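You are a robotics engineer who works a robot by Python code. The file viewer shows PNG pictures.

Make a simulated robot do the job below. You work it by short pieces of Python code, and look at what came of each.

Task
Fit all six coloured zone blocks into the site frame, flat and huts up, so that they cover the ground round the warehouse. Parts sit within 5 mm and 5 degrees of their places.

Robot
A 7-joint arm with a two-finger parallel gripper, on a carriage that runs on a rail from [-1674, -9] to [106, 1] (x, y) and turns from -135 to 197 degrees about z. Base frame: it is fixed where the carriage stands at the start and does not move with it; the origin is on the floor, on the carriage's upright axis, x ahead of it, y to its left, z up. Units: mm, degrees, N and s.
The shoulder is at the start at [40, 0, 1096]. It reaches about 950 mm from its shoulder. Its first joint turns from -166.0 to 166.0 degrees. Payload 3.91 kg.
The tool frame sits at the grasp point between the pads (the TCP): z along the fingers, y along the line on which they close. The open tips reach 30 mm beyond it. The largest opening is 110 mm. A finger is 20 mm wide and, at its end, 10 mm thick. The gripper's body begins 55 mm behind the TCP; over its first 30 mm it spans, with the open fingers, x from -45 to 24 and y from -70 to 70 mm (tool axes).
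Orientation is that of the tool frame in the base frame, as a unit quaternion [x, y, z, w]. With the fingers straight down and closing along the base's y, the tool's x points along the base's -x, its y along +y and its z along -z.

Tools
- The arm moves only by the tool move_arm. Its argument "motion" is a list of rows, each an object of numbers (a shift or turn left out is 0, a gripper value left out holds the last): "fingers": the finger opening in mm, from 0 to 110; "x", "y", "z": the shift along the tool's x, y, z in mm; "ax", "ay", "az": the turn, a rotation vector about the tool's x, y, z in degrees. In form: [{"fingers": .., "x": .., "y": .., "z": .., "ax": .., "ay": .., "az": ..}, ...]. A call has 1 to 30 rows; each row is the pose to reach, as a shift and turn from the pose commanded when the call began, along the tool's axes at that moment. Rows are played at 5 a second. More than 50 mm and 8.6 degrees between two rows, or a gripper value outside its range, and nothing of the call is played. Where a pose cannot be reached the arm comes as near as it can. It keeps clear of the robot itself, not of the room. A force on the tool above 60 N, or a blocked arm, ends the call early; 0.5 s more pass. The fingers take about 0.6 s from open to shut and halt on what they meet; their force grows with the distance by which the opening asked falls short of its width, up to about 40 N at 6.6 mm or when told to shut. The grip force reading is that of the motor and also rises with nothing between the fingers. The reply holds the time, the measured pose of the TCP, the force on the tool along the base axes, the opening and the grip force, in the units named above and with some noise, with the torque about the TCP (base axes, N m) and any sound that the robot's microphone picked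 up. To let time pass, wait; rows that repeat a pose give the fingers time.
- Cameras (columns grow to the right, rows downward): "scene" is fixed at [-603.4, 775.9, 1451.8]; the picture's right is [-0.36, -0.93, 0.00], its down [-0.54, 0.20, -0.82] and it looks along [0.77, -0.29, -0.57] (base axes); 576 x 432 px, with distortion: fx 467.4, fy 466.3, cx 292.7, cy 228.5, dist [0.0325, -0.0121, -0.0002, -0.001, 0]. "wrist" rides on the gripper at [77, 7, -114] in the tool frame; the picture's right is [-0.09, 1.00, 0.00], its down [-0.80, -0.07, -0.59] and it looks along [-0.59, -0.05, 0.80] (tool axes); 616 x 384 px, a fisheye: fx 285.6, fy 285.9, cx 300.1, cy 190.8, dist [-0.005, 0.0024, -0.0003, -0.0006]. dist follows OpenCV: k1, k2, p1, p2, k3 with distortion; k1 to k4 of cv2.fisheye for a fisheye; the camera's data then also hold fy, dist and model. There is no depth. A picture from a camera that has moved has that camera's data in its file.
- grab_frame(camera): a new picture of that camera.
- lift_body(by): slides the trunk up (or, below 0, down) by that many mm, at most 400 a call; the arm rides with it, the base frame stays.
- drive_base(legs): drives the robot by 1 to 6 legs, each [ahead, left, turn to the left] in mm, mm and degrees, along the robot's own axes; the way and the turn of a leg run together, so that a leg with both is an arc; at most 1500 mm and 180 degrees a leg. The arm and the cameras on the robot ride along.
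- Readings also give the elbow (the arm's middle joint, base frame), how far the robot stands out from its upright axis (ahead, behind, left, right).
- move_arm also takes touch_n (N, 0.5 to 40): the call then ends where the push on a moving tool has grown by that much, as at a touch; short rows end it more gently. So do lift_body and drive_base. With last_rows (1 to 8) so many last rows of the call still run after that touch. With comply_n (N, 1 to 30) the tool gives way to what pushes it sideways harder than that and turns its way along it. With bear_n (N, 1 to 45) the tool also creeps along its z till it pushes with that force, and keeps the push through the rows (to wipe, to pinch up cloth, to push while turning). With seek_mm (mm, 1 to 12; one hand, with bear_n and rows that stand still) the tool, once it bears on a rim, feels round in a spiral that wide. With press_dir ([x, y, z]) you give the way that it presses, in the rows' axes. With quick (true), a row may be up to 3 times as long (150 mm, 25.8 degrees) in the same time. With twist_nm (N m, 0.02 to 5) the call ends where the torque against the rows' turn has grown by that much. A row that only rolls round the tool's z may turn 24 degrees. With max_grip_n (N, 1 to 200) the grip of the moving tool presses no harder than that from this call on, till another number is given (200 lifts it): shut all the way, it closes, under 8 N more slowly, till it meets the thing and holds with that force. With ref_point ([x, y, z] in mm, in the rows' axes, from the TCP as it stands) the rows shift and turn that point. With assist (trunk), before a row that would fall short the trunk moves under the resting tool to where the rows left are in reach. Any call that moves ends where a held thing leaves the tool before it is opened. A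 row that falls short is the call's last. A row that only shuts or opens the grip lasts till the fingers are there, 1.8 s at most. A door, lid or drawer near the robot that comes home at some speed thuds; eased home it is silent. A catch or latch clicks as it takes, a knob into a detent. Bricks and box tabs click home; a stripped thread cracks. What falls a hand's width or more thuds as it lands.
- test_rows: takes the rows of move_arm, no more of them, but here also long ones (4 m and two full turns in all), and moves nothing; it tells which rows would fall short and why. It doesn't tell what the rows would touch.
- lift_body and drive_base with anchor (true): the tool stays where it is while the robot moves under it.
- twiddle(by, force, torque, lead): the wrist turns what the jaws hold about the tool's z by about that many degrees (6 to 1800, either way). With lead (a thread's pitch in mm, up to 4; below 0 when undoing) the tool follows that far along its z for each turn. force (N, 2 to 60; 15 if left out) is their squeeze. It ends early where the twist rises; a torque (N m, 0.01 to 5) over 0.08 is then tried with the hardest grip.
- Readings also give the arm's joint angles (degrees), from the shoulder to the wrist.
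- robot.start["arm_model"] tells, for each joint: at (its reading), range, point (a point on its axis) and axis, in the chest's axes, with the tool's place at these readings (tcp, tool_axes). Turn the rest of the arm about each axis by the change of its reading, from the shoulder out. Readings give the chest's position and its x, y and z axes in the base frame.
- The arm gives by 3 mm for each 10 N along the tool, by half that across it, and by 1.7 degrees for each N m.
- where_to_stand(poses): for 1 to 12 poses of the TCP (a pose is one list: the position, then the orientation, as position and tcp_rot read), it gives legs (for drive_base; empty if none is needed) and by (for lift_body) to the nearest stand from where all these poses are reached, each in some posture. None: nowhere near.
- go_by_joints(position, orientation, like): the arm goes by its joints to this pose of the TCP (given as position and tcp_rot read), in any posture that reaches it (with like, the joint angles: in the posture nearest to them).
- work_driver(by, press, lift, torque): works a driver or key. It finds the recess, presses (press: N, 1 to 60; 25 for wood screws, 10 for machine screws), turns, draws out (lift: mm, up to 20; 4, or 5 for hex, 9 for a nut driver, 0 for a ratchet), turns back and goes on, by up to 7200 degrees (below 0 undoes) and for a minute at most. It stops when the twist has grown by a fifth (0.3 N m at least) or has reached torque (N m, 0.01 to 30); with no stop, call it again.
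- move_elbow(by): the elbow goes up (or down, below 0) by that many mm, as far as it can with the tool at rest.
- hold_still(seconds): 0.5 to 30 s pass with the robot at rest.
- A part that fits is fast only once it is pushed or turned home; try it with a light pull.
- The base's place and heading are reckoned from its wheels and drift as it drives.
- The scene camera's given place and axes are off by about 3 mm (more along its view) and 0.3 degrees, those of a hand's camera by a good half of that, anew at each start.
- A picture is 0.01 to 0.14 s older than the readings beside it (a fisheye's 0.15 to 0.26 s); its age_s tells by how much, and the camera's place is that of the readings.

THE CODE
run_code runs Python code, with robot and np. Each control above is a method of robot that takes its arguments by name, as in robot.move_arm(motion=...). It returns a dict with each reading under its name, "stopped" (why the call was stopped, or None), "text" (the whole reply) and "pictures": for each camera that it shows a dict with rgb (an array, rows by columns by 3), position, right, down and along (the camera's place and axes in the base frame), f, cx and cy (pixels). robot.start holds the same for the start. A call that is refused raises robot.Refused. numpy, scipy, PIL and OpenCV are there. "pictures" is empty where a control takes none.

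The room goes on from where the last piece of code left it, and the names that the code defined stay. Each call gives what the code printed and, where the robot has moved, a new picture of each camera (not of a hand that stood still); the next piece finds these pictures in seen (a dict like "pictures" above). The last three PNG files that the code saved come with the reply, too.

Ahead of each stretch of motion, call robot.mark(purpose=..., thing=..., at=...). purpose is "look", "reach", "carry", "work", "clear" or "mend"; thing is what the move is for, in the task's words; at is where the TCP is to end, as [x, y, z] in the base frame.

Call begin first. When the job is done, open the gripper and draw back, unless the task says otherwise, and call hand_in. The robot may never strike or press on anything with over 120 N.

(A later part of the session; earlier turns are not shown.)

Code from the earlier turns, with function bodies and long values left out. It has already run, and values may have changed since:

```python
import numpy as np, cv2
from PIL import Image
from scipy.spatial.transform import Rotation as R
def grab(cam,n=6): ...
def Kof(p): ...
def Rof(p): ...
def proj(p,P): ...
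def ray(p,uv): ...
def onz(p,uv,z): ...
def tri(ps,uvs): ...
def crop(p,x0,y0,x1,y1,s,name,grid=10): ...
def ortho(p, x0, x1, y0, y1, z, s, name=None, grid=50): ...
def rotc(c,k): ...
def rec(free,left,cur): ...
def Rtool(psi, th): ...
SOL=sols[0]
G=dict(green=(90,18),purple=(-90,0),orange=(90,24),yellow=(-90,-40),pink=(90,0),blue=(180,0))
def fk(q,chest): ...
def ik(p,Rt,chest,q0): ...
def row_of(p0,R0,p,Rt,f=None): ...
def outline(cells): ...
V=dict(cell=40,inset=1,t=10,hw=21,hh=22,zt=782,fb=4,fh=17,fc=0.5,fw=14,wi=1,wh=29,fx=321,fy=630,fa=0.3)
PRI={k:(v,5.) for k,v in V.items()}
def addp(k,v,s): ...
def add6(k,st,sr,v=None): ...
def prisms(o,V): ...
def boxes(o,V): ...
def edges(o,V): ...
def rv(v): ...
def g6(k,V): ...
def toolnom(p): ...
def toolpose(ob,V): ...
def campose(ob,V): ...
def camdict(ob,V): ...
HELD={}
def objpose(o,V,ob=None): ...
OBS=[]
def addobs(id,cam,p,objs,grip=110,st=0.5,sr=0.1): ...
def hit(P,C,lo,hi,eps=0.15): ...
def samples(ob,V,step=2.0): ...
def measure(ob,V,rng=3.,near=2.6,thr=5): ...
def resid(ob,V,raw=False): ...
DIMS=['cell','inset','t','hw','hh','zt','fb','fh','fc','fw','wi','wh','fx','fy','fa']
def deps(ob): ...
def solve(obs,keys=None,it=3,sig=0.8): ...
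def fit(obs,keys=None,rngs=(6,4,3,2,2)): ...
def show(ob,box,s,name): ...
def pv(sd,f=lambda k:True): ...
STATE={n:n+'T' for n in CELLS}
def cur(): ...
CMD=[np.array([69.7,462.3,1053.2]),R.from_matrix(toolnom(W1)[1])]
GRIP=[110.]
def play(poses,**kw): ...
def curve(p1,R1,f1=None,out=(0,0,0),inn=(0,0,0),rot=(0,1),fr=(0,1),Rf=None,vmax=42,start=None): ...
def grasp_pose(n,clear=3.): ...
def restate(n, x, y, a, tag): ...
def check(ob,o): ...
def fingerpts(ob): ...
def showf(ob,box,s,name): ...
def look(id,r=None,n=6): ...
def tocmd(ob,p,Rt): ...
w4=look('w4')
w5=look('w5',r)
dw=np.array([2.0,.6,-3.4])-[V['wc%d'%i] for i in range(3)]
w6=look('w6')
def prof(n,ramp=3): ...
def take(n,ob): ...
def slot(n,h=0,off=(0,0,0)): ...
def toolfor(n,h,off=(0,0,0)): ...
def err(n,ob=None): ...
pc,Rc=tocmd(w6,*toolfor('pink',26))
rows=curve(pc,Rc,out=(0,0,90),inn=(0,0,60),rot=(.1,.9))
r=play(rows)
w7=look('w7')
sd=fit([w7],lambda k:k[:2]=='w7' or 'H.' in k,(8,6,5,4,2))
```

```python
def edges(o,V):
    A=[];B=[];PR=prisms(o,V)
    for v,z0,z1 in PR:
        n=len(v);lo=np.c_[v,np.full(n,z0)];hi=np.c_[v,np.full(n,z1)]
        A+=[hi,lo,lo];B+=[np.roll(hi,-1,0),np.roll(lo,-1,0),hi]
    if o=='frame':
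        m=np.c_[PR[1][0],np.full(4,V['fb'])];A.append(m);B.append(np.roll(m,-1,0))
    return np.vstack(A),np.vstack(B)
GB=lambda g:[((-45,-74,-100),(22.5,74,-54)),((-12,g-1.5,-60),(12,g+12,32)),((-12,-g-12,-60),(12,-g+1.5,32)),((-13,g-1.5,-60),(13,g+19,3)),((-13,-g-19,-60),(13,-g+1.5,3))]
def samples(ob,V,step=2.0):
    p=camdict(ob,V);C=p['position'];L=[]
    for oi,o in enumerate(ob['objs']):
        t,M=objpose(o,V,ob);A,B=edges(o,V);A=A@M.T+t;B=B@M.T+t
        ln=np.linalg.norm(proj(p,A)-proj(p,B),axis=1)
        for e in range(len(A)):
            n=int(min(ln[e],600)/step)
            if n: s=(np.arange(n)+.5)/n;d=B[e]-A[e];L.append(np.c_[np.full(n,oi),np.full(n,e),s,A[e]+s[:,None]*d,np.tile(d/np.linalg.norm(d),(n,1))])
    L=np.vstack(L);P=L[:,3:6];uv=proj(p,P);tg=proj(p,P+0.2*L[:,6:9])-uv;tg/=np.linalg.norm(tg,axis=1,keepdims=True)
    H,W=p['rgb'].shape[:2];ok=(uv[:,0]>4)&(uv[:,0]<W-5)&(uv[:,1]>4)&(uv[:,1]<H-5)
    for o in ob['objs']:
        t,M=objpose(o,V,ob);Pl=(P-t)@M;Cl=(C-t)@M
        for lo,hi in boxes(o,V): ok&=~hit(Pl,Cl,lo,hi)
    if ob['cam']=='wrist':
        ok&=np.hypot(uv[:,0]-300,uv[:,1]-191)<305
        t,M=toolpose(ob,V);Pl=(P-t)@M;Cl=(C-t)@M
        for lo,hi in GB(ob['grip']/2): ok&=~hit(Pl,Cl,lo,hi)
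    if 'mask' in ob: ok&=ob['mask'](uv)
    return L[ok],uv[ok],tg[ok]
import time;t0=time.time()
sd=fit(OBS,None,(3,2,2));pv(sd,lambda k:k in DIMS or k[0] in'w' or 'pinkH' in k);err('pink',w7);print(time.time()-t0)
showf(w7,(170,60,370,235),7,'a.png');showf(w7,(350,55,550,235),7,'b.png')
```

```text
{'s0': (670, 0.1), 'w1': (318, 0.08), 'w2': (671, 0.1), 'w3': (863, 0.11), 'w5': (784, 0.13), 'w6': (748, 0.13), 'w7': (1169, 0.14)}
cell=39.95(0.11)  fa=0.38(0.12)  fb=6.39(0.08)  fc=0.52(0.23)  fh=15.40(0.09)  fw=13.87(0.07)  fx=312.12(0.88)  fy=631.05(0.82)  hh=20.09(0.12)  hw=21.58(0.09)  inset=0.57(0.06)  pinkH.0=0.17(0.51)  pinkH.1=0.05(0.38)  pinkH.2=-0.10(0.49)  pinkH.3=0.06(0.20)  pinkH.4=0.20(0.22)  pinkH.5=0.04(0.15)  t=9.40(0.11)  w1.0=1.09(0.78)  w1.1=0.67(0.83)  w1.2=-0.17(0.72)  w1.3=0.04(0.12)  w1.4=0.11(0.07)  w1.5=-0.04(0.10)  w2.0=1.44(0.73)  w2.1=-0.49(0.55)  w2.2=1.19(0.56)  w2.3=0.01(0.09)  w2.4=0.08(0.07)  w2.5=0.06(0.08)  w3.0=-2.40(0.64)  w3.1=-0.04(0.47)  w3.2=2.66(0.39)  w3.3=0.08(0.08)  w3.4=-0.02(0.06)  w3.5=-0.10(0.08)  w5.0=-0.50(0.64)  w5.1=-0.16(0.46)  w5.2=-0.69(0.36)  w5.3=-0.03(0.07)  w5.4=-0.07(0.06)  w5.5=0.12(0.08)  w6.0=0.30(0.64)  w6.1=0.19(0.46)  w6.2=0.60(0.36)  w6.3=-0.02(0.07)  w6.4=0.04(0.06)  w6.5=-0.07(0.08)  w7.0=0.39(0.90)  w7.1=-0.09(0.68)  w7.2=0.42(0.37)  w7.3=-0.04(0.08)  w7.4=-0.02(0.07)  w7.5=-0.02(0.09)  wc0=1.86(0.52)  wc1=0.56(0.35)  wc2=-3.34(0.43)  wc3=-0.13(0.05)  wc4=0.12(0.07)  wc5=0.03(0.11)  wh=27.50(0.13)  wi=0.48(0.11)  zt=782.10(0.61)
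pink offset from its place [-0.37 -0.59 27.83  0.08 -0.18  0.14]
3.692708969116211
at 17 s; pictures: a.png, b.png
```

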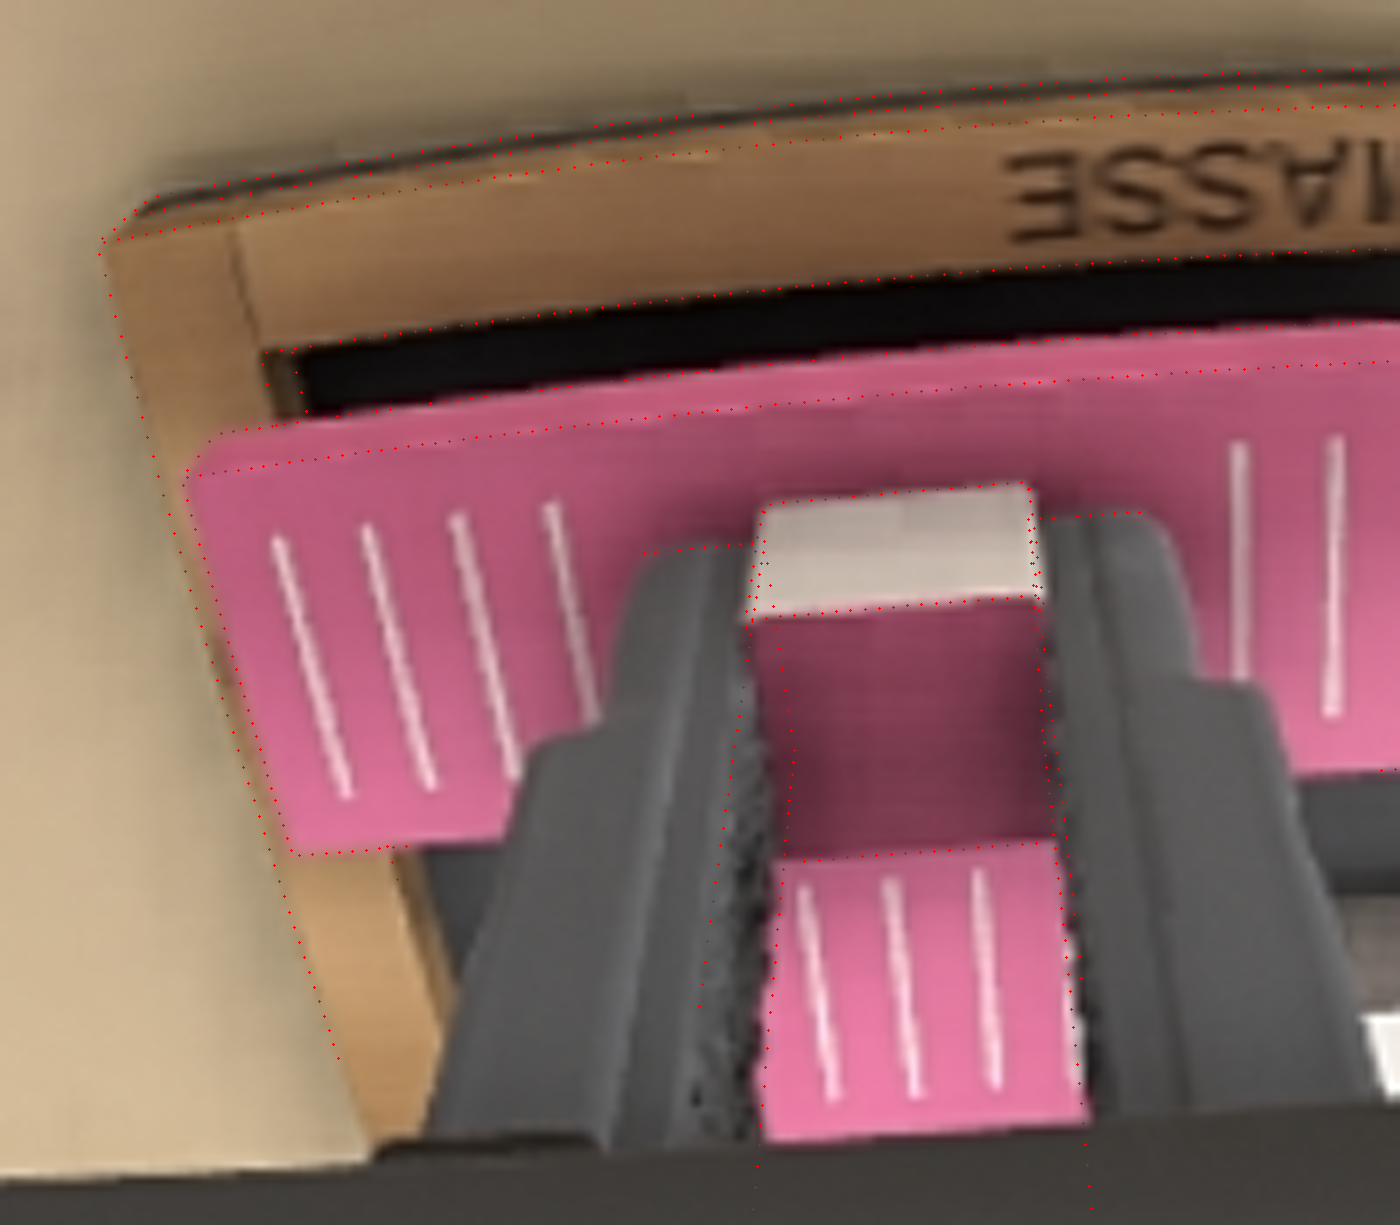

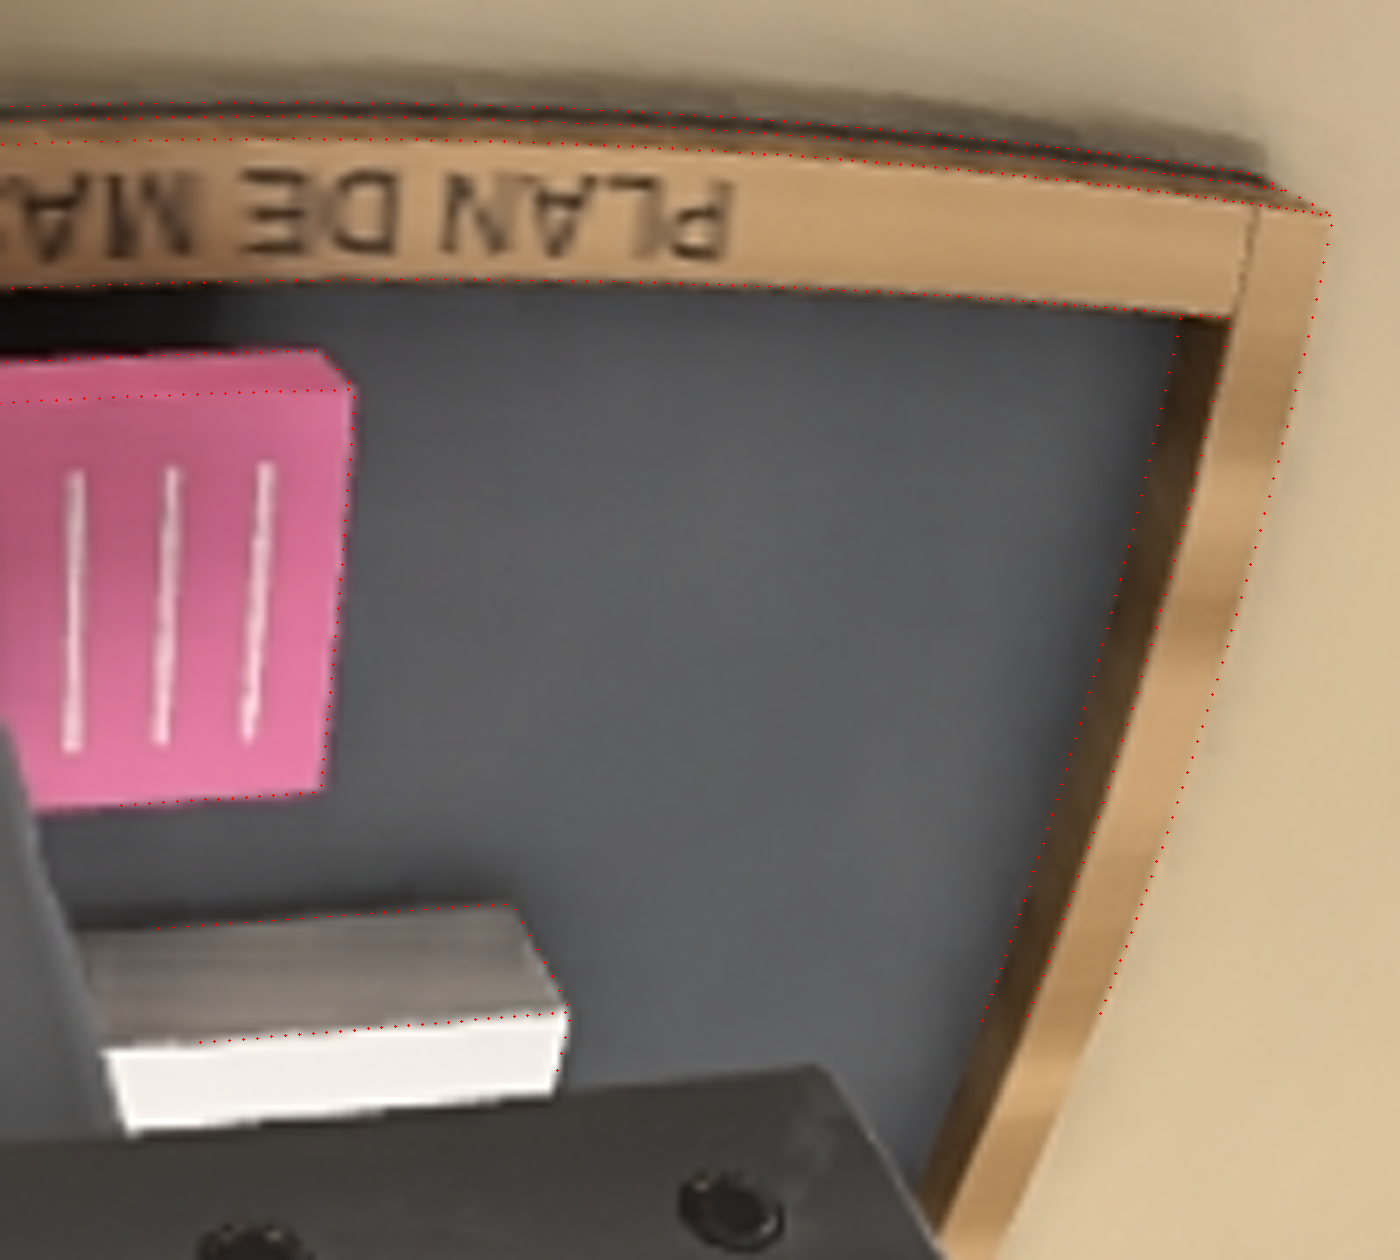

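```python
NO=[7]
def look2(n=None,extra=lambda k:False,rngs=(6,4,3,2,2)):
    NO[0]+=1;id='w%d'%NO[0];ob=look(id)
    fit([ob],lambda k:k.startswith(id+'.'),rngs[:2])
    sd=fit([ob],lambda k:k.startswith(id+'.') or (n is not None and k.startswith(STATE[n]+'.')) or extra(k),rngs[1:]);pv(sd)
    print({o:round(check(ob,o),2) for o in ob['objs']},'tool-cmd',(toolpose(ob,V)[0]-CMD[0]).round(2));return ob
OFF=dict(pink=(.2,-.2,0))
pc,Rc=tocmd(w7,*toolfor('pink',12.5,OFF['pink']))
r=play(curve(pc,Rc,vmax=12))
w=look2('pink');e=err('pink',w);showf(w,(160,40,560,250),3,'a.png')
```

```text
t 17.4 pos [374.5, 552.0, 841.4] err [ 1.  -1.5  1.4] [ 0.14 -0.29  0.07] F [0.4, 0.2, -1.0] T [0.0, 0.04, 0.0] grip 21.5 22.9 q [14.4, 44.0, 3.4, 91.1, -3.6, 44.7, -24.0] chest 1026.4
{'w8': (1056, 0.15)}
{'w8': (1160, 0.14)}
pinkH.0=0.19(0.09)  pinkH.1=0.06(0.08)  pinkH.2=-0.07(0.18)  pinkH.3=0.06(0.20)  pinkH.4=0.17(0.20)  pinkH.5=0.05(0.11)  w8.0=-1.47(0.13)  w8.1=1.04(0.06)  w8.2=3.83(0.07)  w8.3=0.01(0.07)  w8.4=0.08(0.04)  w8.5=0.06(0.02)
{'frame': 0.57, 'greenT': 0.8, 'purpleT': 0.79, 'orangeT': 0, 'blueT': 0, 'pinkH': 0.77, 'yellowT': 0} tool-cmd [-0.76  0.35  5.42]
pink offset from its place [ 1.200e-01  3.500e-01  1.622e+01  1.000e-02 -1.600e-01  1.200e-01]
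at 17 s; pictures: scene, wrist, a.png
```

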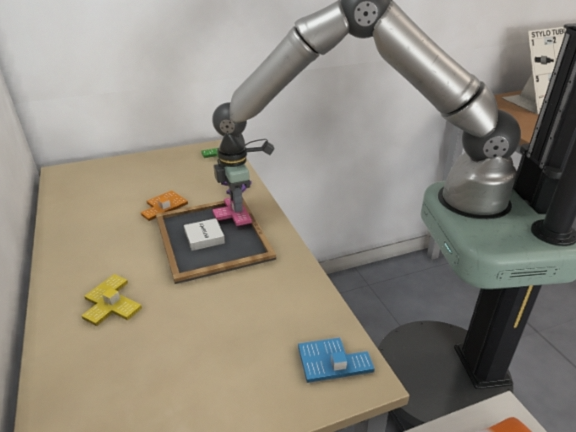

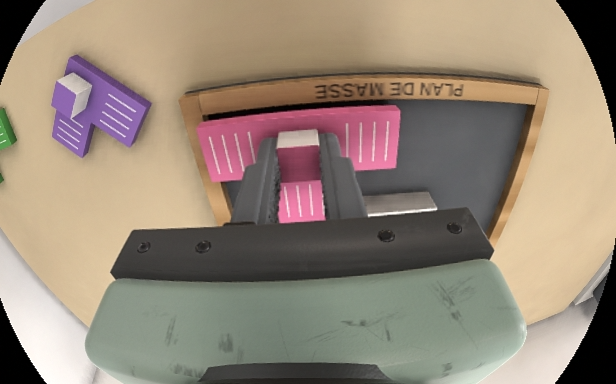

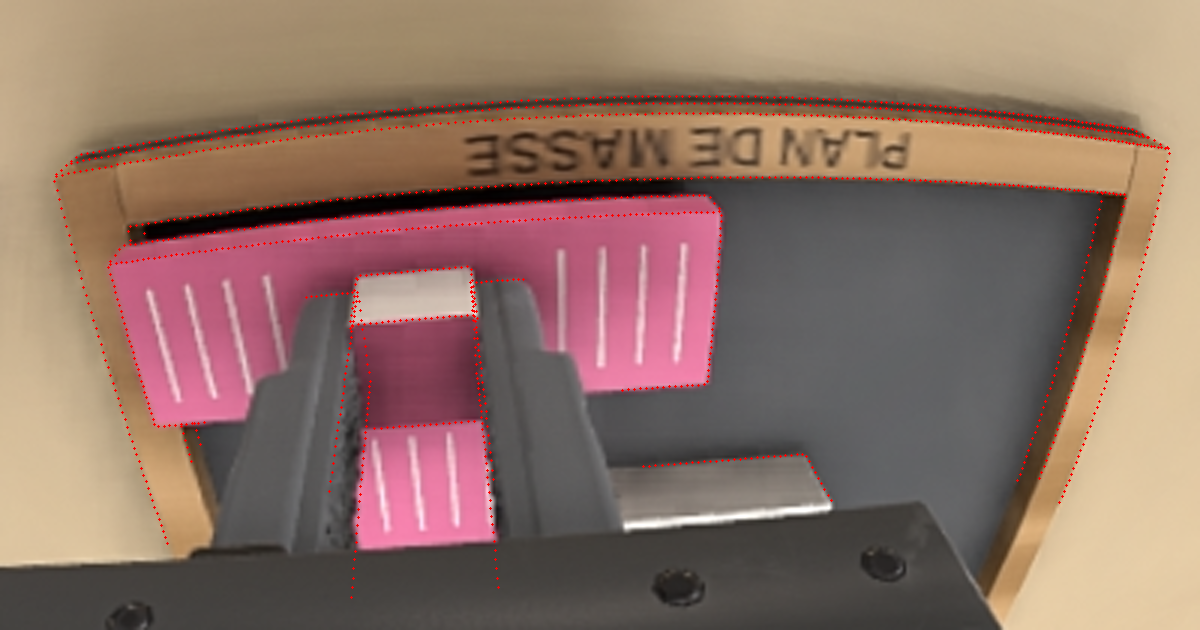

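```python
for i in range(3): PRI['w8.%d'%i]=([0,0,4][i],[1.5,1.5,3][i])
pc=CMD[0]+[0,-0.4,-11.8]
r=play(curve(pc,CMD[1],vmax=4),touch_n=5)
w=look2('pink');e=err('pink',w);showf(w,(160,40,560,250),3,'a.png')
```

```text
t 18.9 pos [373.3, 552.6, 828.0] err [-0.2 -0.5 -0.2] [ 0.13 -0.13  0.07] F [-0.4, -0.2, -0.1] T [-0.01, 0.06, -0.04] grip 21.5 23.3 q [14.4, 45.2, 3.4, 91.2, -3.6, 43.5, -23.9] chest 1026.4
{'w9': (1017, 0.17)}
{'w9': (1130, 0.14)}
pinkH.0=-0.04(0.23)  pinkH.1=0.10(0.13)  pinkH.2=0.14(0.38)  pinkH.3=0.10(0.25)  pinkH.4=0.01(0.23)  pinkH.5=-0.04(0.19)  w9.0=0.47(0.14)  w9.1=0.16(0.05)  w9.2=0.69(0.07)  w9.3=-0.02(0.06)  w9.4=-0.14(0.04)  w9.5=0.05(0.02)
{'frame': 0.71, 'greenT': 0.67, 'purpleT': 0.79, 'orangeT': 0, 'blueT': 0, 'pinkH': 0.41, 'yellowT': 0} tool-cmd [0.03 0.07 0.92]
pink offset from its place [ 0.82 -0.09 -0.29  0.19 -0.15  0.21]
at 19 s; pictures: scene, wrist, a.png
```

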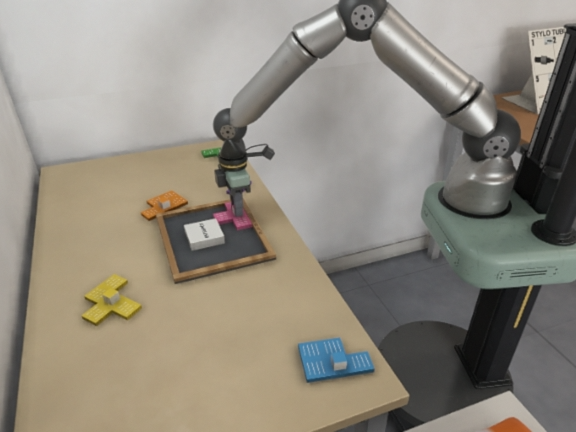

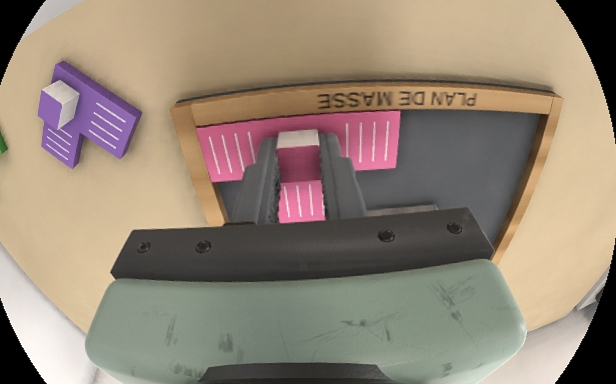

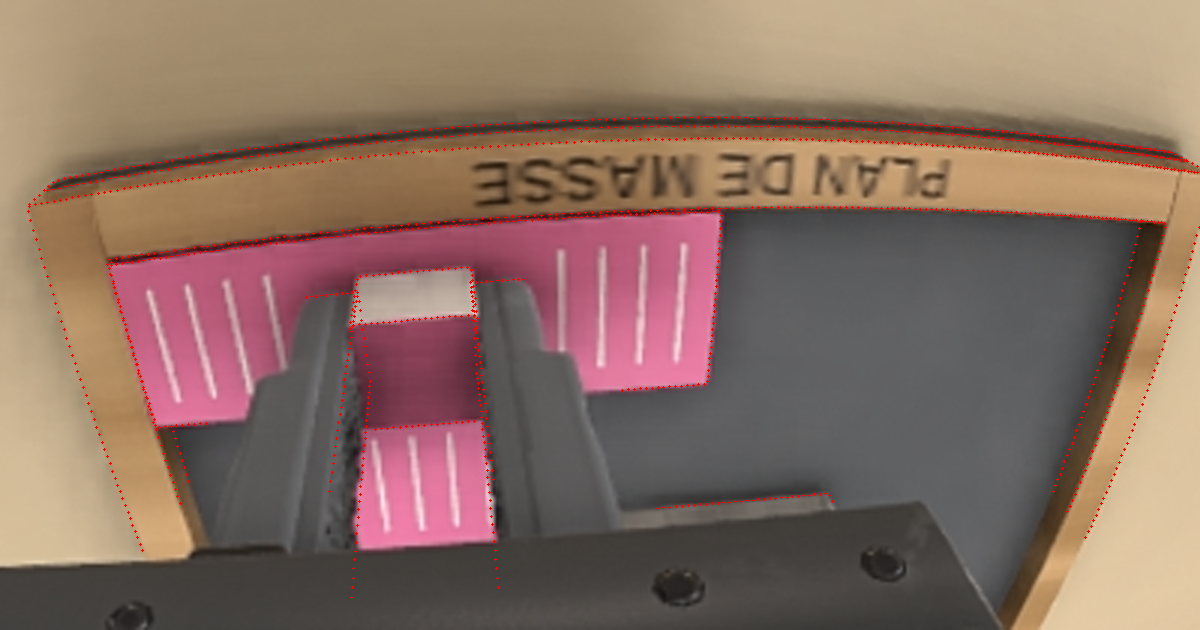

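```python
def release(n,ob):
    t,M=objpose(STATE[n],V,ob);a=np.degrees(np.arctan2(M[1,0],M[0,0]))
    addp(n+'F.x',t[0],.6);addp(n+'F.y',t[1],.6);addp(n+'F.a',a,.5);STATE[n]=n+'F'
def letgo_and_reach(n,m,ob,up=70,hover=30,Rf=None):
    robot.mark(purpose='clear',thing=n+' zone block',at=[float(v) for v in CMD[0]+[0,0,25]])
    r=play([(CMD[0],CMD[1],33)]);release(n,ob)
    pg,Rg=grasp_pose(m,3.)
    robot.mark(purpose='reach',thing=m+' zone block',at=[float(v) for v in pg])
    rows=[(CMD[0]+[0,0,8],CMD[1],35),(CMD[0]+[0,0,24],CMD[1],39)]
    rows+=curve2(pg+[0,0,hover],Rg,44,out=(0,0,up-24),inn=(0,0,up-20),rot=(.08,.85),fr=(0,.3),start=rows[-1],Rf=Rf,v0=.5)
    print(len(rows),robot.test_rows(motion=[row_of(CMD[0],CMD[1],*q) for q in rows])['text'])
    return play(rows)
def curve2(*a,v0=None,**k):
    global prof
    old=prof
    if v0 is not None:
        def prof(n,ramp=3):
            i=np.arange(n);v=np.minimum(np.minimum(v0+i/ramp,((n-i-.92)/ramp)**1.5),1);return np.cumsum(v)/v.sum()
    try: return curve(*a,**k)
    finally: prof=old
sd=fit(OBS,None,(2,2));pv(sd,lambda k:k in DIMS or k[:2] in('wc','w9') or 'purple' in k)
G['purple']=(0,0)
r=letgo_and_reach('pink','purple',w,up=55)
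w=look2('purple',lambda k:'pinkF' in k);err('pink');showf(w,(100,0,616,260),3,'a.png')
```

```text
{'s0': (666, 0.11), 'w1': (319, 0.09), 'w2': (672, 0.11), 'w3': (853, 0.12), 'w5': (783, 0.14), 'w6': (748, 0.14), 'w7': (1172, 0.13), 'w8': (1161, 0.12), 'w9': (1125, 0.12)}
cell=39.93(0.09)  fa=0.35(0.10)  fb=6.36(0.08)  fc=0.71(0.20)  fh=15.45(0.08)  fw=13.76(0.05)  fx=312.26(0.68)  fy=631.01(0.69)  hh=20.01(0.09)  hw=21.58(0.07)  inset=0.53(0.05)  purpleT.a=46.56(0.13)  purpleT.x=532.50(0.95)  purpleT.y=494.17(0.85)  t=9.41(0.08)  w9.0=0.59(0.64)  w9.1=-0.01(0.49)  w9.2=0.55(0.31)  w9.3=-0.01(0.07)  w9.4=-0.13(0.06)  w9.5=0.03(0.07)  wc0=1.88(0.51)  wc1=0.55(0.35)  wc2=-3.35(0.42)  wc3=-0.13(0.04)  wc4=0.11(0.06)  wc5=0.03(0.09)  wh=27.51(0.13)  wi=0.48(0.09)  zt=781.89(0.56)
t 19.5 pos [373.3, 552.6, 827.9] err [-0.2 -0.5 -0.3] [ 0.13 -0.13  0.07] F [-0.2, 0.5, -0.6] T [0.02, 0.01, 0.0] grip 33.1 0.0 q [14.4, 45.2, 3.4, 91.2, -3.6, 43.5, -24.0] chest 1026.4
11 every row is in reach
t 22.1 pos [532.2, 492.7, 853.8] err [-0.3 -1.5 -0.5] [ 0.06  0.15 -0.41] F [-0.3, 0.3, -0.4] T [-0.02, 0.01, -0.01] grip 42.9 0.1 q [23.7, 48.2, -6.8, 80.4, 6.6, 51.9, -2.9] chest 1026.4
{'w10': (796, 0.13)}
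{'w10': (827, 0.11)}
pinkF.a=0.28(0.17)  pinkF.x=373.46(0.18)  pinkF.y=550.80(0.12)  purpleT.a=46.48(0.14)  purpleT.x=532.55(0.26)  purpleT.y=493.97(0.18)  w10.0=0.79(0.25)  w10.1=0.92(0.18)  w10.2=0.18(0.24)  w10.3=0.14(0.05)  w10.4=0.03(0.06)  w10.5=-0.12(0.07)
{'frame': 0.56, 'greenT': 0, 'purpleT': 0.8, 'orangeT': 0, 'blueT': 0, 'pinkF': 0.54, 'yellowT': 0} tool-cmd [-0.16 -1.16  0.94]
pink offset from its place [ 0.82 -0.72  0.    0.    0.   -0.07]
at 22 s; pictures: scene, wrist, a.png
```

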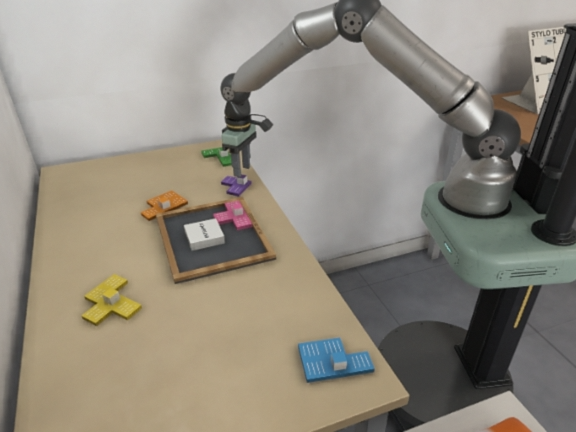

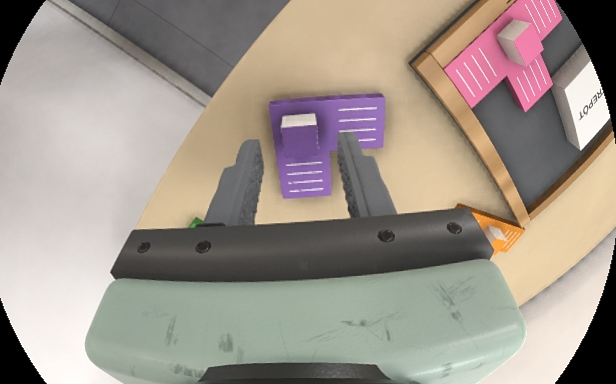

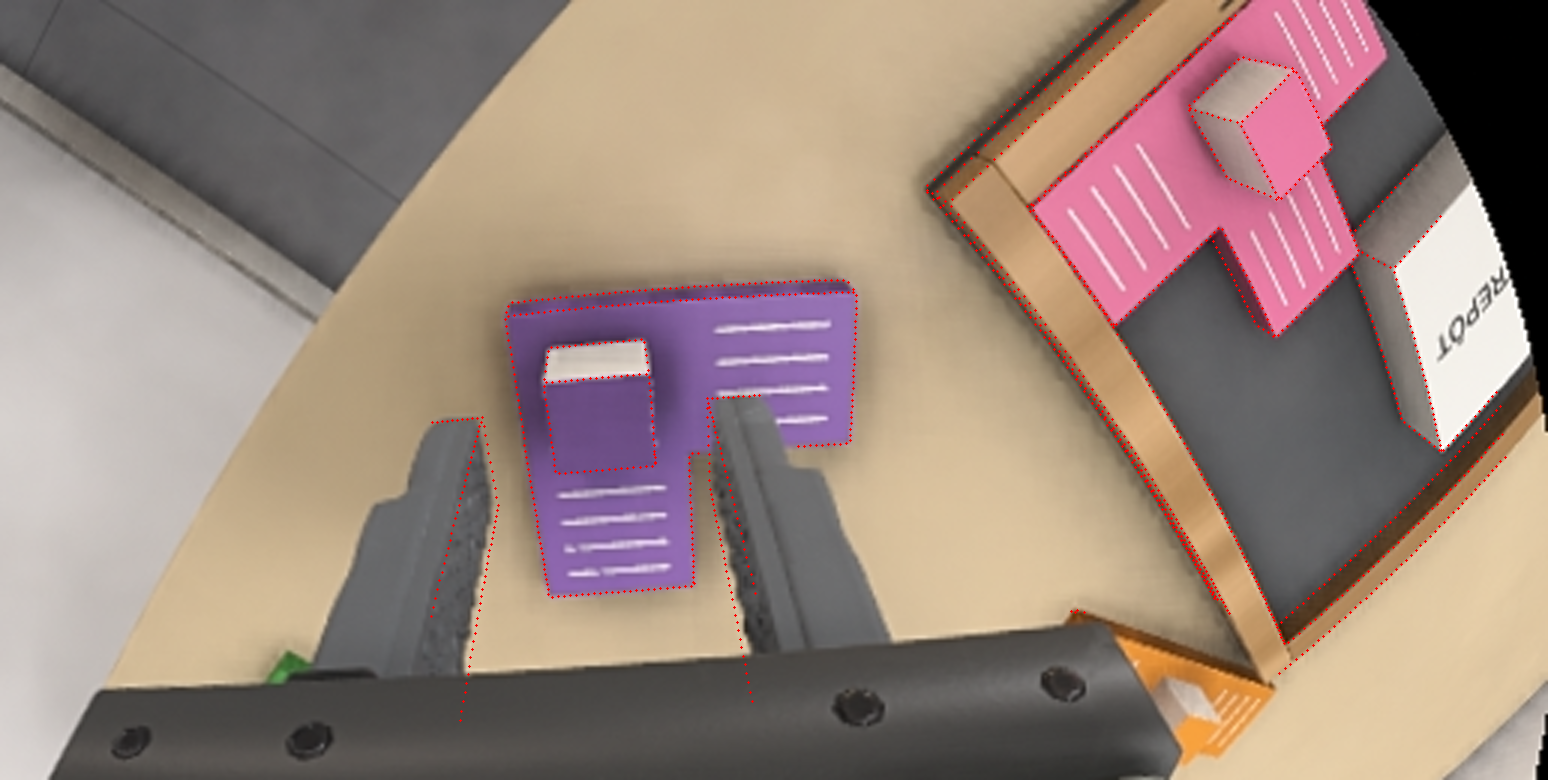

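```python
def pick(n,ob,clear=3.,k=.5):
    pg,Rg=grasp_pose(n,clear);pc,Rc=tocmd(ob,pg,Rg)
    pc=np.r_[(pg+(pc-pg)*k)[:2],pg[2]];Rc=R.from_rotvec((Rc*Rg.inv()).as_rotvec()*k)*Rg
    rows=curve(pc,Rc,32,vmax=18);rows[-1]=(pc,Rc,32)
    r=play(rows+[(pc,Rc,0)],max_grip_n=25)
    assert not r['stopped'] and 19<r['grip_width']<24
    NO[0]+=1;id='w%d'%NO[0];o=look(id);fit([o],lambda k:k.startswith(id+'.'),(6,4,3,2))
    take(n,o);o['objs']=cur();sd=fit([o],lambda k:k.startswith((id+'.',n+'H.')),(4,3,2));pv(sd)
    print(check(o,n+'H'),'tool-cmd',(toolpose(o,V)[0]-CMD[0]).round(2));return o
def carry(n,h=27,out=(0,0,90),inn=(0,0,55),Rf=None,rot=(.12,.85)):
    pc,Rc=toolfor(n,h,OFF[n])
    robot.mark(purpose='carry',thing=n+' zone block',at=[float(v) for v in pc-[0,0,h]])
    rows=curve(pc,Rc,out=out,inn=inn,rot=rot,Rf=Rf);print(len(rows),robot.test_rows(motion=[row_of(CMD[0],CMD[1],*q) for q in rows])['text'])
    return rows
def clearance(rows,n=None):
    # least distance of the held block and of the hand to the frame and the other blocks, per row
    pts=[]
    if n:
        A,B=edges(n+'H',V);t0,R0=HELD[n+'H'];pts.append(np.vstack([A+s*(B-A) for s in np.linspace(0,1,15)])@R0.T+t0)
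    out=[]
    for q in rows:
        g=(22 if n else q[2] or GRIP[0])/2
        hand=[((-45,-70,-100),(24,70,-55)),((-10,g,-55),(10,g+10,30)),((-10,-g-10,-55),(10,-g,30)),((62,-15,-150),(112,30,-103))]
        H=np.vstack([np.stack(np.meshgrid(*[np.linspace(a,b,9) for a,b in zip(lo,hi)]),-1).reshape(-1,3) for lo,hi in hand]);res=[]
        for P in pts+[H]:
            P=q[1].apply(P)+q[0];d=1e9
            for o in cur():
                if o[-1]=='H': continue
                t,M=objpose(o,V);Pl=(P-t)@M
                for lo,hi in boxes(o,V): d=min(d,np.linalg.norm(np.maximum(np.maximum(lo-Pl,Pl-hi),0),axis=1).min())
            res.append(round(float(d)))
        out.append(res)
    return out
w=pick('purple',w);showf(w,(180,60,430,240),5,'a.png')
OFF['purple']=(.3,0,0)
rows=carry('purple');print(clearance(rows,'purple'))
```

```text
t 23.9 pos [534.6, 493.9, 826.4] err [ 2.  -0.6  2.1] [ 0.12  0.23 -0.42] F [-0.6, 0.0, -0.2] T [0.04, -0.03, 0.03] grip 21.0 22.8 q [23.9, 50.9, -6.6, 80.3, 6.8, 49.3, -3.1] chest 1026.4
{'w11': (721, 0.13)}
in hand [ 1.16  1.1  44.5 ]
{'w11': (719, 0.13)}
purpleH.0=-0.09(0.17)  purpleH.1=-0.99(0.12)  purpleH.2=0.18(0.34)  purpleH.3=0.05(0.27)  purpleH.4=0.02(0.23)  purpleH.5=-0.01(0.16)  w11.0=0.52(0.19)  w11.1=0.56(0.15)  w11.2=0.39(0.31)  w11.3=0.07(0.05)  w11.4=-0.00(0.07)  w11.5=0.00(0.06)
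0.8306451612903226 tool-cmd [ 1.66 -0.66  2.12]
22 every row is in reach
[[27, 65], [25, 65], [25, 64], [28, 64], [33, 65], [38, 66], [43, 67], [47, 67], [50, 68], [46, 68], [43, 69], [40, 70], [38, 70], [36, 68], [34, 65], [32, 63], [29, 61], [27, 59], [25, 54], [15, 42], [6, 34], [6, 34]]
at 24 s; pictures: scene, wrist, a.png
```

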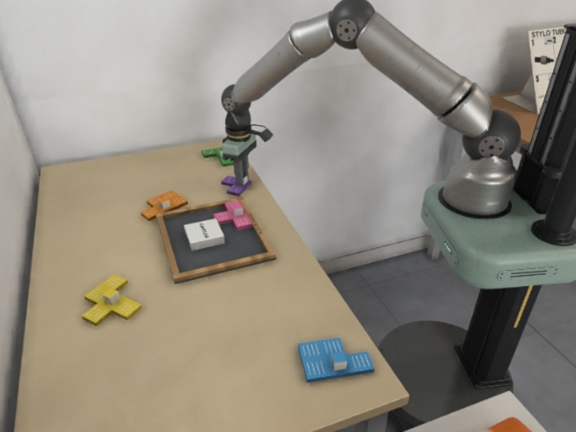

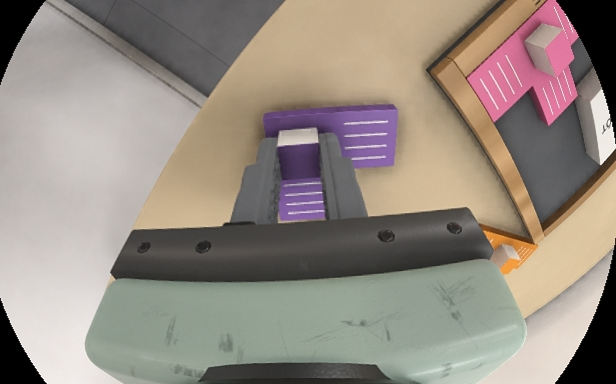

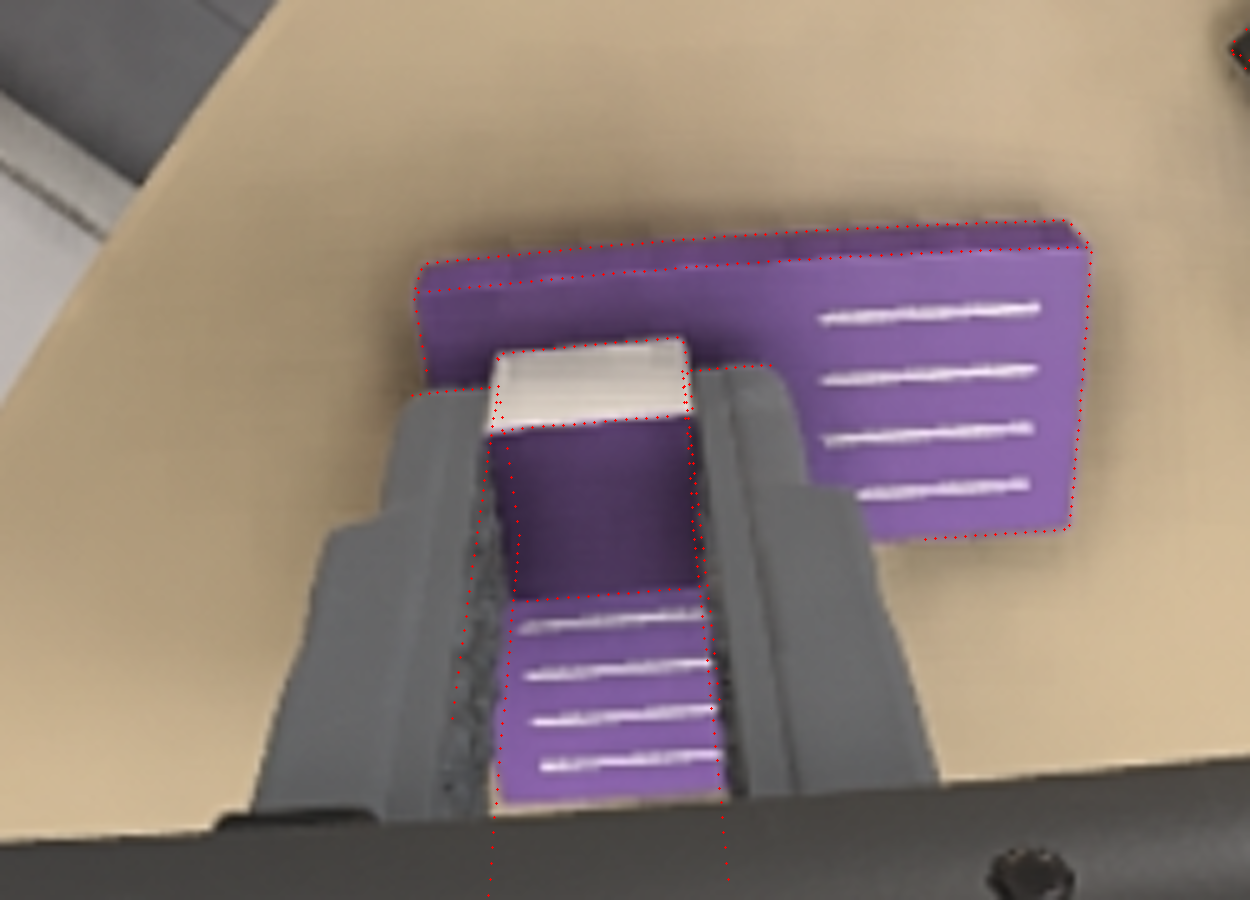

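```python
r=play(rows)
w=look2('purple',lambda k:'pinkF' in k);e=err('purple',w);err('pink');showf(w,(60,20,560,250),3,'a.png')
```

```text
t 28.7 pos [412.1, 630.4, 861.3] err [ 0.8 -1.5  1.4] [-0.09 -0.17 -0.51] F [-0.5, 0.5, -0.6] T [0.0, -0.02, 0.02] grip 21.0 23.2 q [23.5, 56.5, 22.1, 65.9, -21.0, 61.7, -104.5] chest 1026.4
{'w12': (810, 0.19)}
{'w12': (846, 0.18)}
pinkF.a=0.36(0.23)  pinkF.x=373.38(0.20)  pinkF.y=550.70(0.22)  purpleH.0=-0.16(0.17)  purpleH.1=-0.91(0.18)  purpleH.2=0.41(0.39)  purpleH.3=0.04(0.31)  purpleH.4=0.07(0.24)  purpleH.5=-0.03(0.18)  w12.0=0.38(0.11)  w12.1=-0.07(0.19)  w12.2=0.77(0.21)  w12.3=0.00(0.08)  w12.4=0.00(0.08)  w12.5=-0.09(0.04)
{'frame': 0.49, 'greenT': 0, 'purpleH': 0.74, 'orangeT': 0.23, 'blueT': 0, 'pinkF': 0.35, 'yellowT': 0} tool-cmd [-0.58 -1.68  2.1 ]
purple offset from its place [-0.44 -1.9  28.86 -0.19  0.05 -0.32]
pink offset from its place [ 0.73 -0.82  0.    0.    0.    0.02]
at 29 s; pictures: scene, wrist, a.png
```

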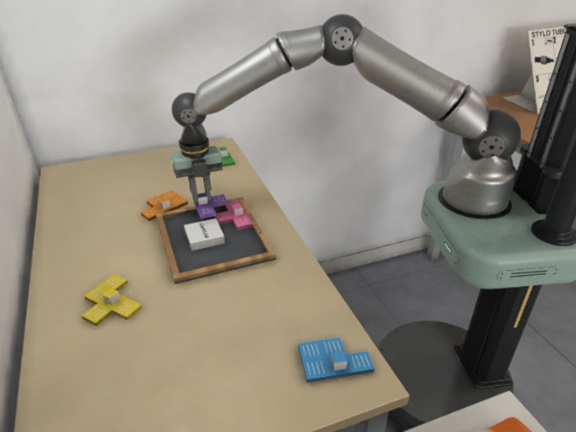

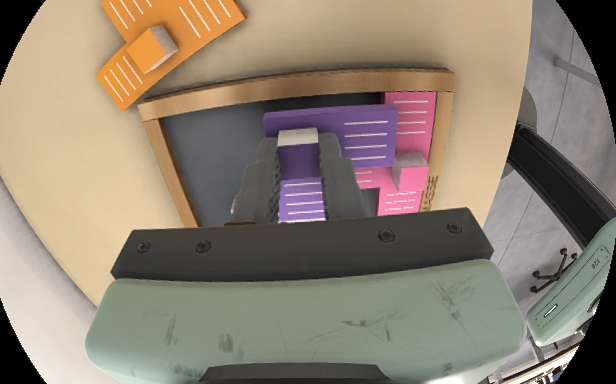

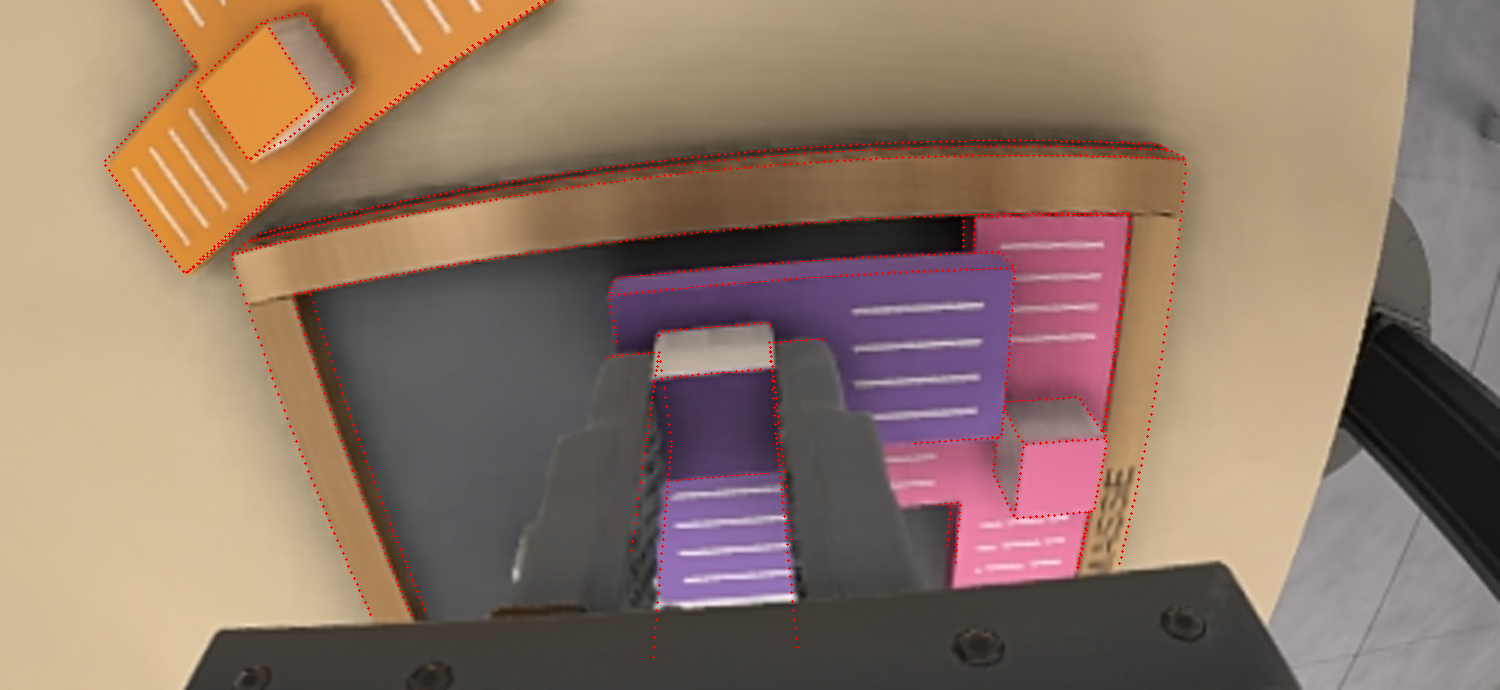

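```python
for o in('w10','w12'):
    for i in range(3): PRI[o+'.%d'%i]=([0,0,.5][i],[1.3,1.3,1.2][i])
sd=fit(OBS,None,(3,2));pv(sd,lambda k:k in DIMS or k[:2] in('wc',) or 'purpleH' in k);e=err('purple',w);err('pink')
def nudge(n,ob,h,gain=1.,zlag=0.):
    pc,Rc=tocmd(ob,*toolfor(n,h,OFF[n]));d=pc-CMD[0];d[:2]*=gain;d[2]+=zlag;wv=(Rc*CMD[1].inv()).as_rotvec()*gain
    print('nudge',d.round(2),np.degrees(wv).round(2))
    return play([(CMD[0]+d*[a,a,b],R.from_rotvec(wv*a)*CMD[1]) for a,b in zip((.6,1,1,1),(.3,.7,.93,1))],touch_n=4)
OFF['purple']=(.45,-.3,0)
r=nudge('purple',w,23.5,zlag=.5)
w=look2('purple');e=err('purple',w)
```

```text
{'s0': (663, 0.11), 'w1': (320, 0.09), 'w2': (671, 0.11), 'w3': (849, 0.12), 'w5': (782, 0.15), 'w6': (746, 0.14), 'w7': (1172, 0.12), 'w8': (1160, 0.12), 'w9': (1117, 0.12), 'w10': (829, 0.11), 'w11': (713, 0.12), 'w12': (850, 0.15)}
cell=39.94(0.07)  fa=0.33(0.07)  fb=6.31(0.07)  fc=0.67(0.16)  fh=15.47(0.07)  fw=13.73(0.04)  fx=312.08(0.39)  fy=631.00(0.39)  hh=20.01(0.07)  hw=21.55(0.06)  inset=0.55(0.04)  purpleH.0=-0.20(0.35)  purpleH.1=-0.79(0.30)  purpleH.2=0.18(0.43)  purpleH.3=-0.01(0.30)  purpleH.4=0.04(0.20)  purpleH.5=0.01(0.16)  t=9.43(0.07)  wc0=1.81(0.35)  wc1=0.72(0.28)  wc2=-3.41(0.38)  wc3=-0.16(0.04)  wc4=0.09(0.05)  wc5=0.05(0.08)  wh=27.49(0.11)  wi=0.56(0.08)  zt=781.92(0.47)
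purple offset from its place [-0.47 -1.66 29.01 -0.23  0.03 -0.28]
pink offset from its place [ 0.77 -0.66  0.    0.    0.   -0.09]
nudge [ 0.89  1.18 -5.01] [ 0.23 -0.03  0.28]
t 29.7 pos [411.7, 631.9, 855.2] err [-0.5 -1.2  0.3] [ 0.13 -0.13 -0.11] F [1.2, -0.2, -1.1] T [-0.03, 0.01, -0.01] grip 21.0 23.2 q [23.5, 56.8, 22.1, 66.2, -21.3, 60.6, -104.9] chest 1026.4
{'w13': (830, 0.17)}
{'w13': (861, 0.16)}
purpleH.0=-0.16(0.17)  purpleH.1=-0.83(0.16)  purpleH.2=0.11(0.37)  purpleH.3=-0.06(0.31)  purpleH.4=0.01(0.24)  purpleH.5=0.04(0.17)  w13.0=-1.27(0.09)  w13.1=-0.66(0.14)  w13.2=0.97(0.12)  w13.3=0.04(0.07)  w13.4=0.01(0.07)  w13.5=0.04(0.03)
{'frame': 0.49, 'greenT': 0, 'purpleH': 0.78, 'orangeT': 0.38, 'blueT': 0, 'pinkF': 0.36, 'yellowT': 0} tool-cmd [-1.19 -1.51  1.7 ]
purple offset from its place [ 0.26 -0.21 23.78  0.2  -0.22  0.17]
at 30 s; pictures: scene, wrist
```

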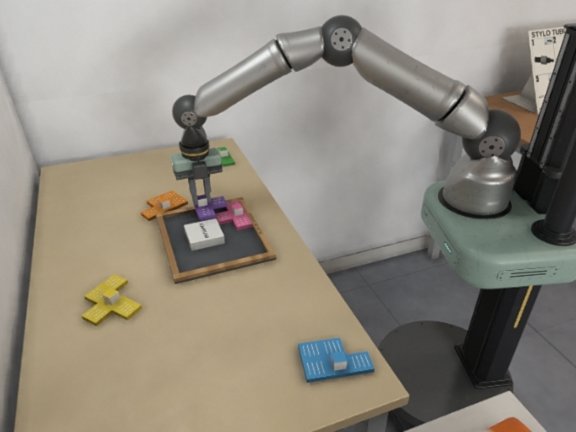

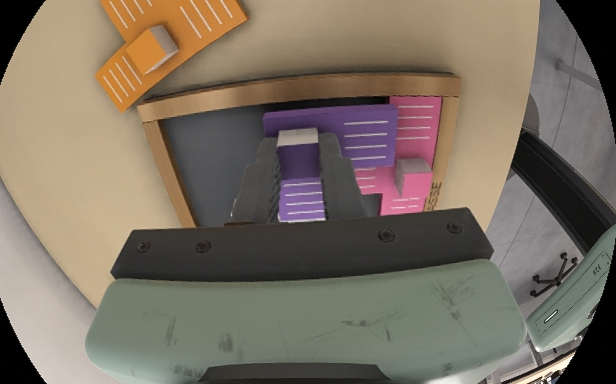

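```python
def sink(n,ob,h,zlag=.4):
    pc,Rc=tocmd(ob,*toolfor(n,h,OFF[n]));d=pc-CMD[0];d[2]+=zlag;wv=(Rc*CMD[1].inv()).as_rotvec()*[.4,.4,.8];d[:2]*=.8
    print('sink',d.round(2),np.degrees(wv).round(2))
    return play([(CMD[0]+d*[a,a,b],R.from_rotvec(wv*a)*CMD[1]) for a,b in zip((1,1,1,1,1,1),(.12,.38,.66,.87,.975,1))],touch_n=5)
r=sink('purple',w,11.8)
w=look2('purple');e=err('purple',w)
if not r['stopped'] and np.abs(e[:2]-OFF['purple'][:2]).max()<.7:
    r=sink('purple',w,-.5)
    w=look2();e=err('purple',w)
showf(w,(110,30,510,240),3,'a.png')
```

```text
sink [  0.29   0.06 -11.58] [-0.08  0.09 -0.14]
t 31.2 pos [413.5, 632.1, 844.2] err [ 1.  -1.1  0.9] [ 0.21 -0.22 -0.08] F [-0.6, 0.4, -0.6] T [0.03, 0.0, 0.0] grip 21.0 22.8 q [23.4, 57.7, 21.8, 66.3, -21.5, 59.6, -104.7] chest 1026.4
{'w14': (853, 0.21)}
{'w14': (888, 0.16)}
purpleH.0=-0.04(0.16)  purpleH.1=-0.81(0.12)  purpleH.2=-0.04(0.35)  purpleH.3=-0.11(0.28)  purpleH.4=0.06(0.24)  purpleH.5=0.10(0.16)  w14.0=-1.27(0.07)  w14.1=0.39(0.12)  w14.2=0.91(0.11)  w14.3=0.05(0.06)  w14.4=-0.07(0.07)  w14.5=0.01(0.03)
{'frame': 0.48, 'greenT': 0, 'purpleH': 0.77, 'orangeT': 0.42, 'blueT': 0, 'pinkF': 0.37, 'yellowT': 0} tool-cmd [-1.3  -1.6   2.23]
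purple offset from its place [ 0.49 -0.24 12.88  0.17 -0.18  0.08]
sink [  0.08   0.06 -12.98] [-0.07  0.07 -0.07]
t 32.7 pos [414.4, 632.6, 831.8] err [ 1.8 -0.6  1.4] [-0.07 -0.18 -0.02] F [-0.3, -0.5, 2.3] T [0.06, -0.04, 0.01] grip 21.0 22.9 q [23.1, 59.1, 21.6, 65.5, -21.7, 59.4, -104.7] chest 1026.4
{'w15': (870, 0.23)}
{'w15': (913, 0.15)}
w15.0=-1.74(0.06)  w15.1=-0.01(0.10)  w15.2=-0.20(0.10)  w15.3=-0.01(0.06)  w15.4=0.01(0.07)  w15.5=-0.03(0.03)
{'frame': 0.64, 'greenT': 0, 'purpleH': 0.43, 'orangeT': 0.39, 'blueT': 0, 'pinkF': 0.37, 'yellowT': 0} tool-cmd [-1.16 -0.67  2.41]
purple offset from its place [ 0.58  0.44  0.08 -0.23 -0.    0.07]
at 33 s; pictures: scene, wrist, a.png
```

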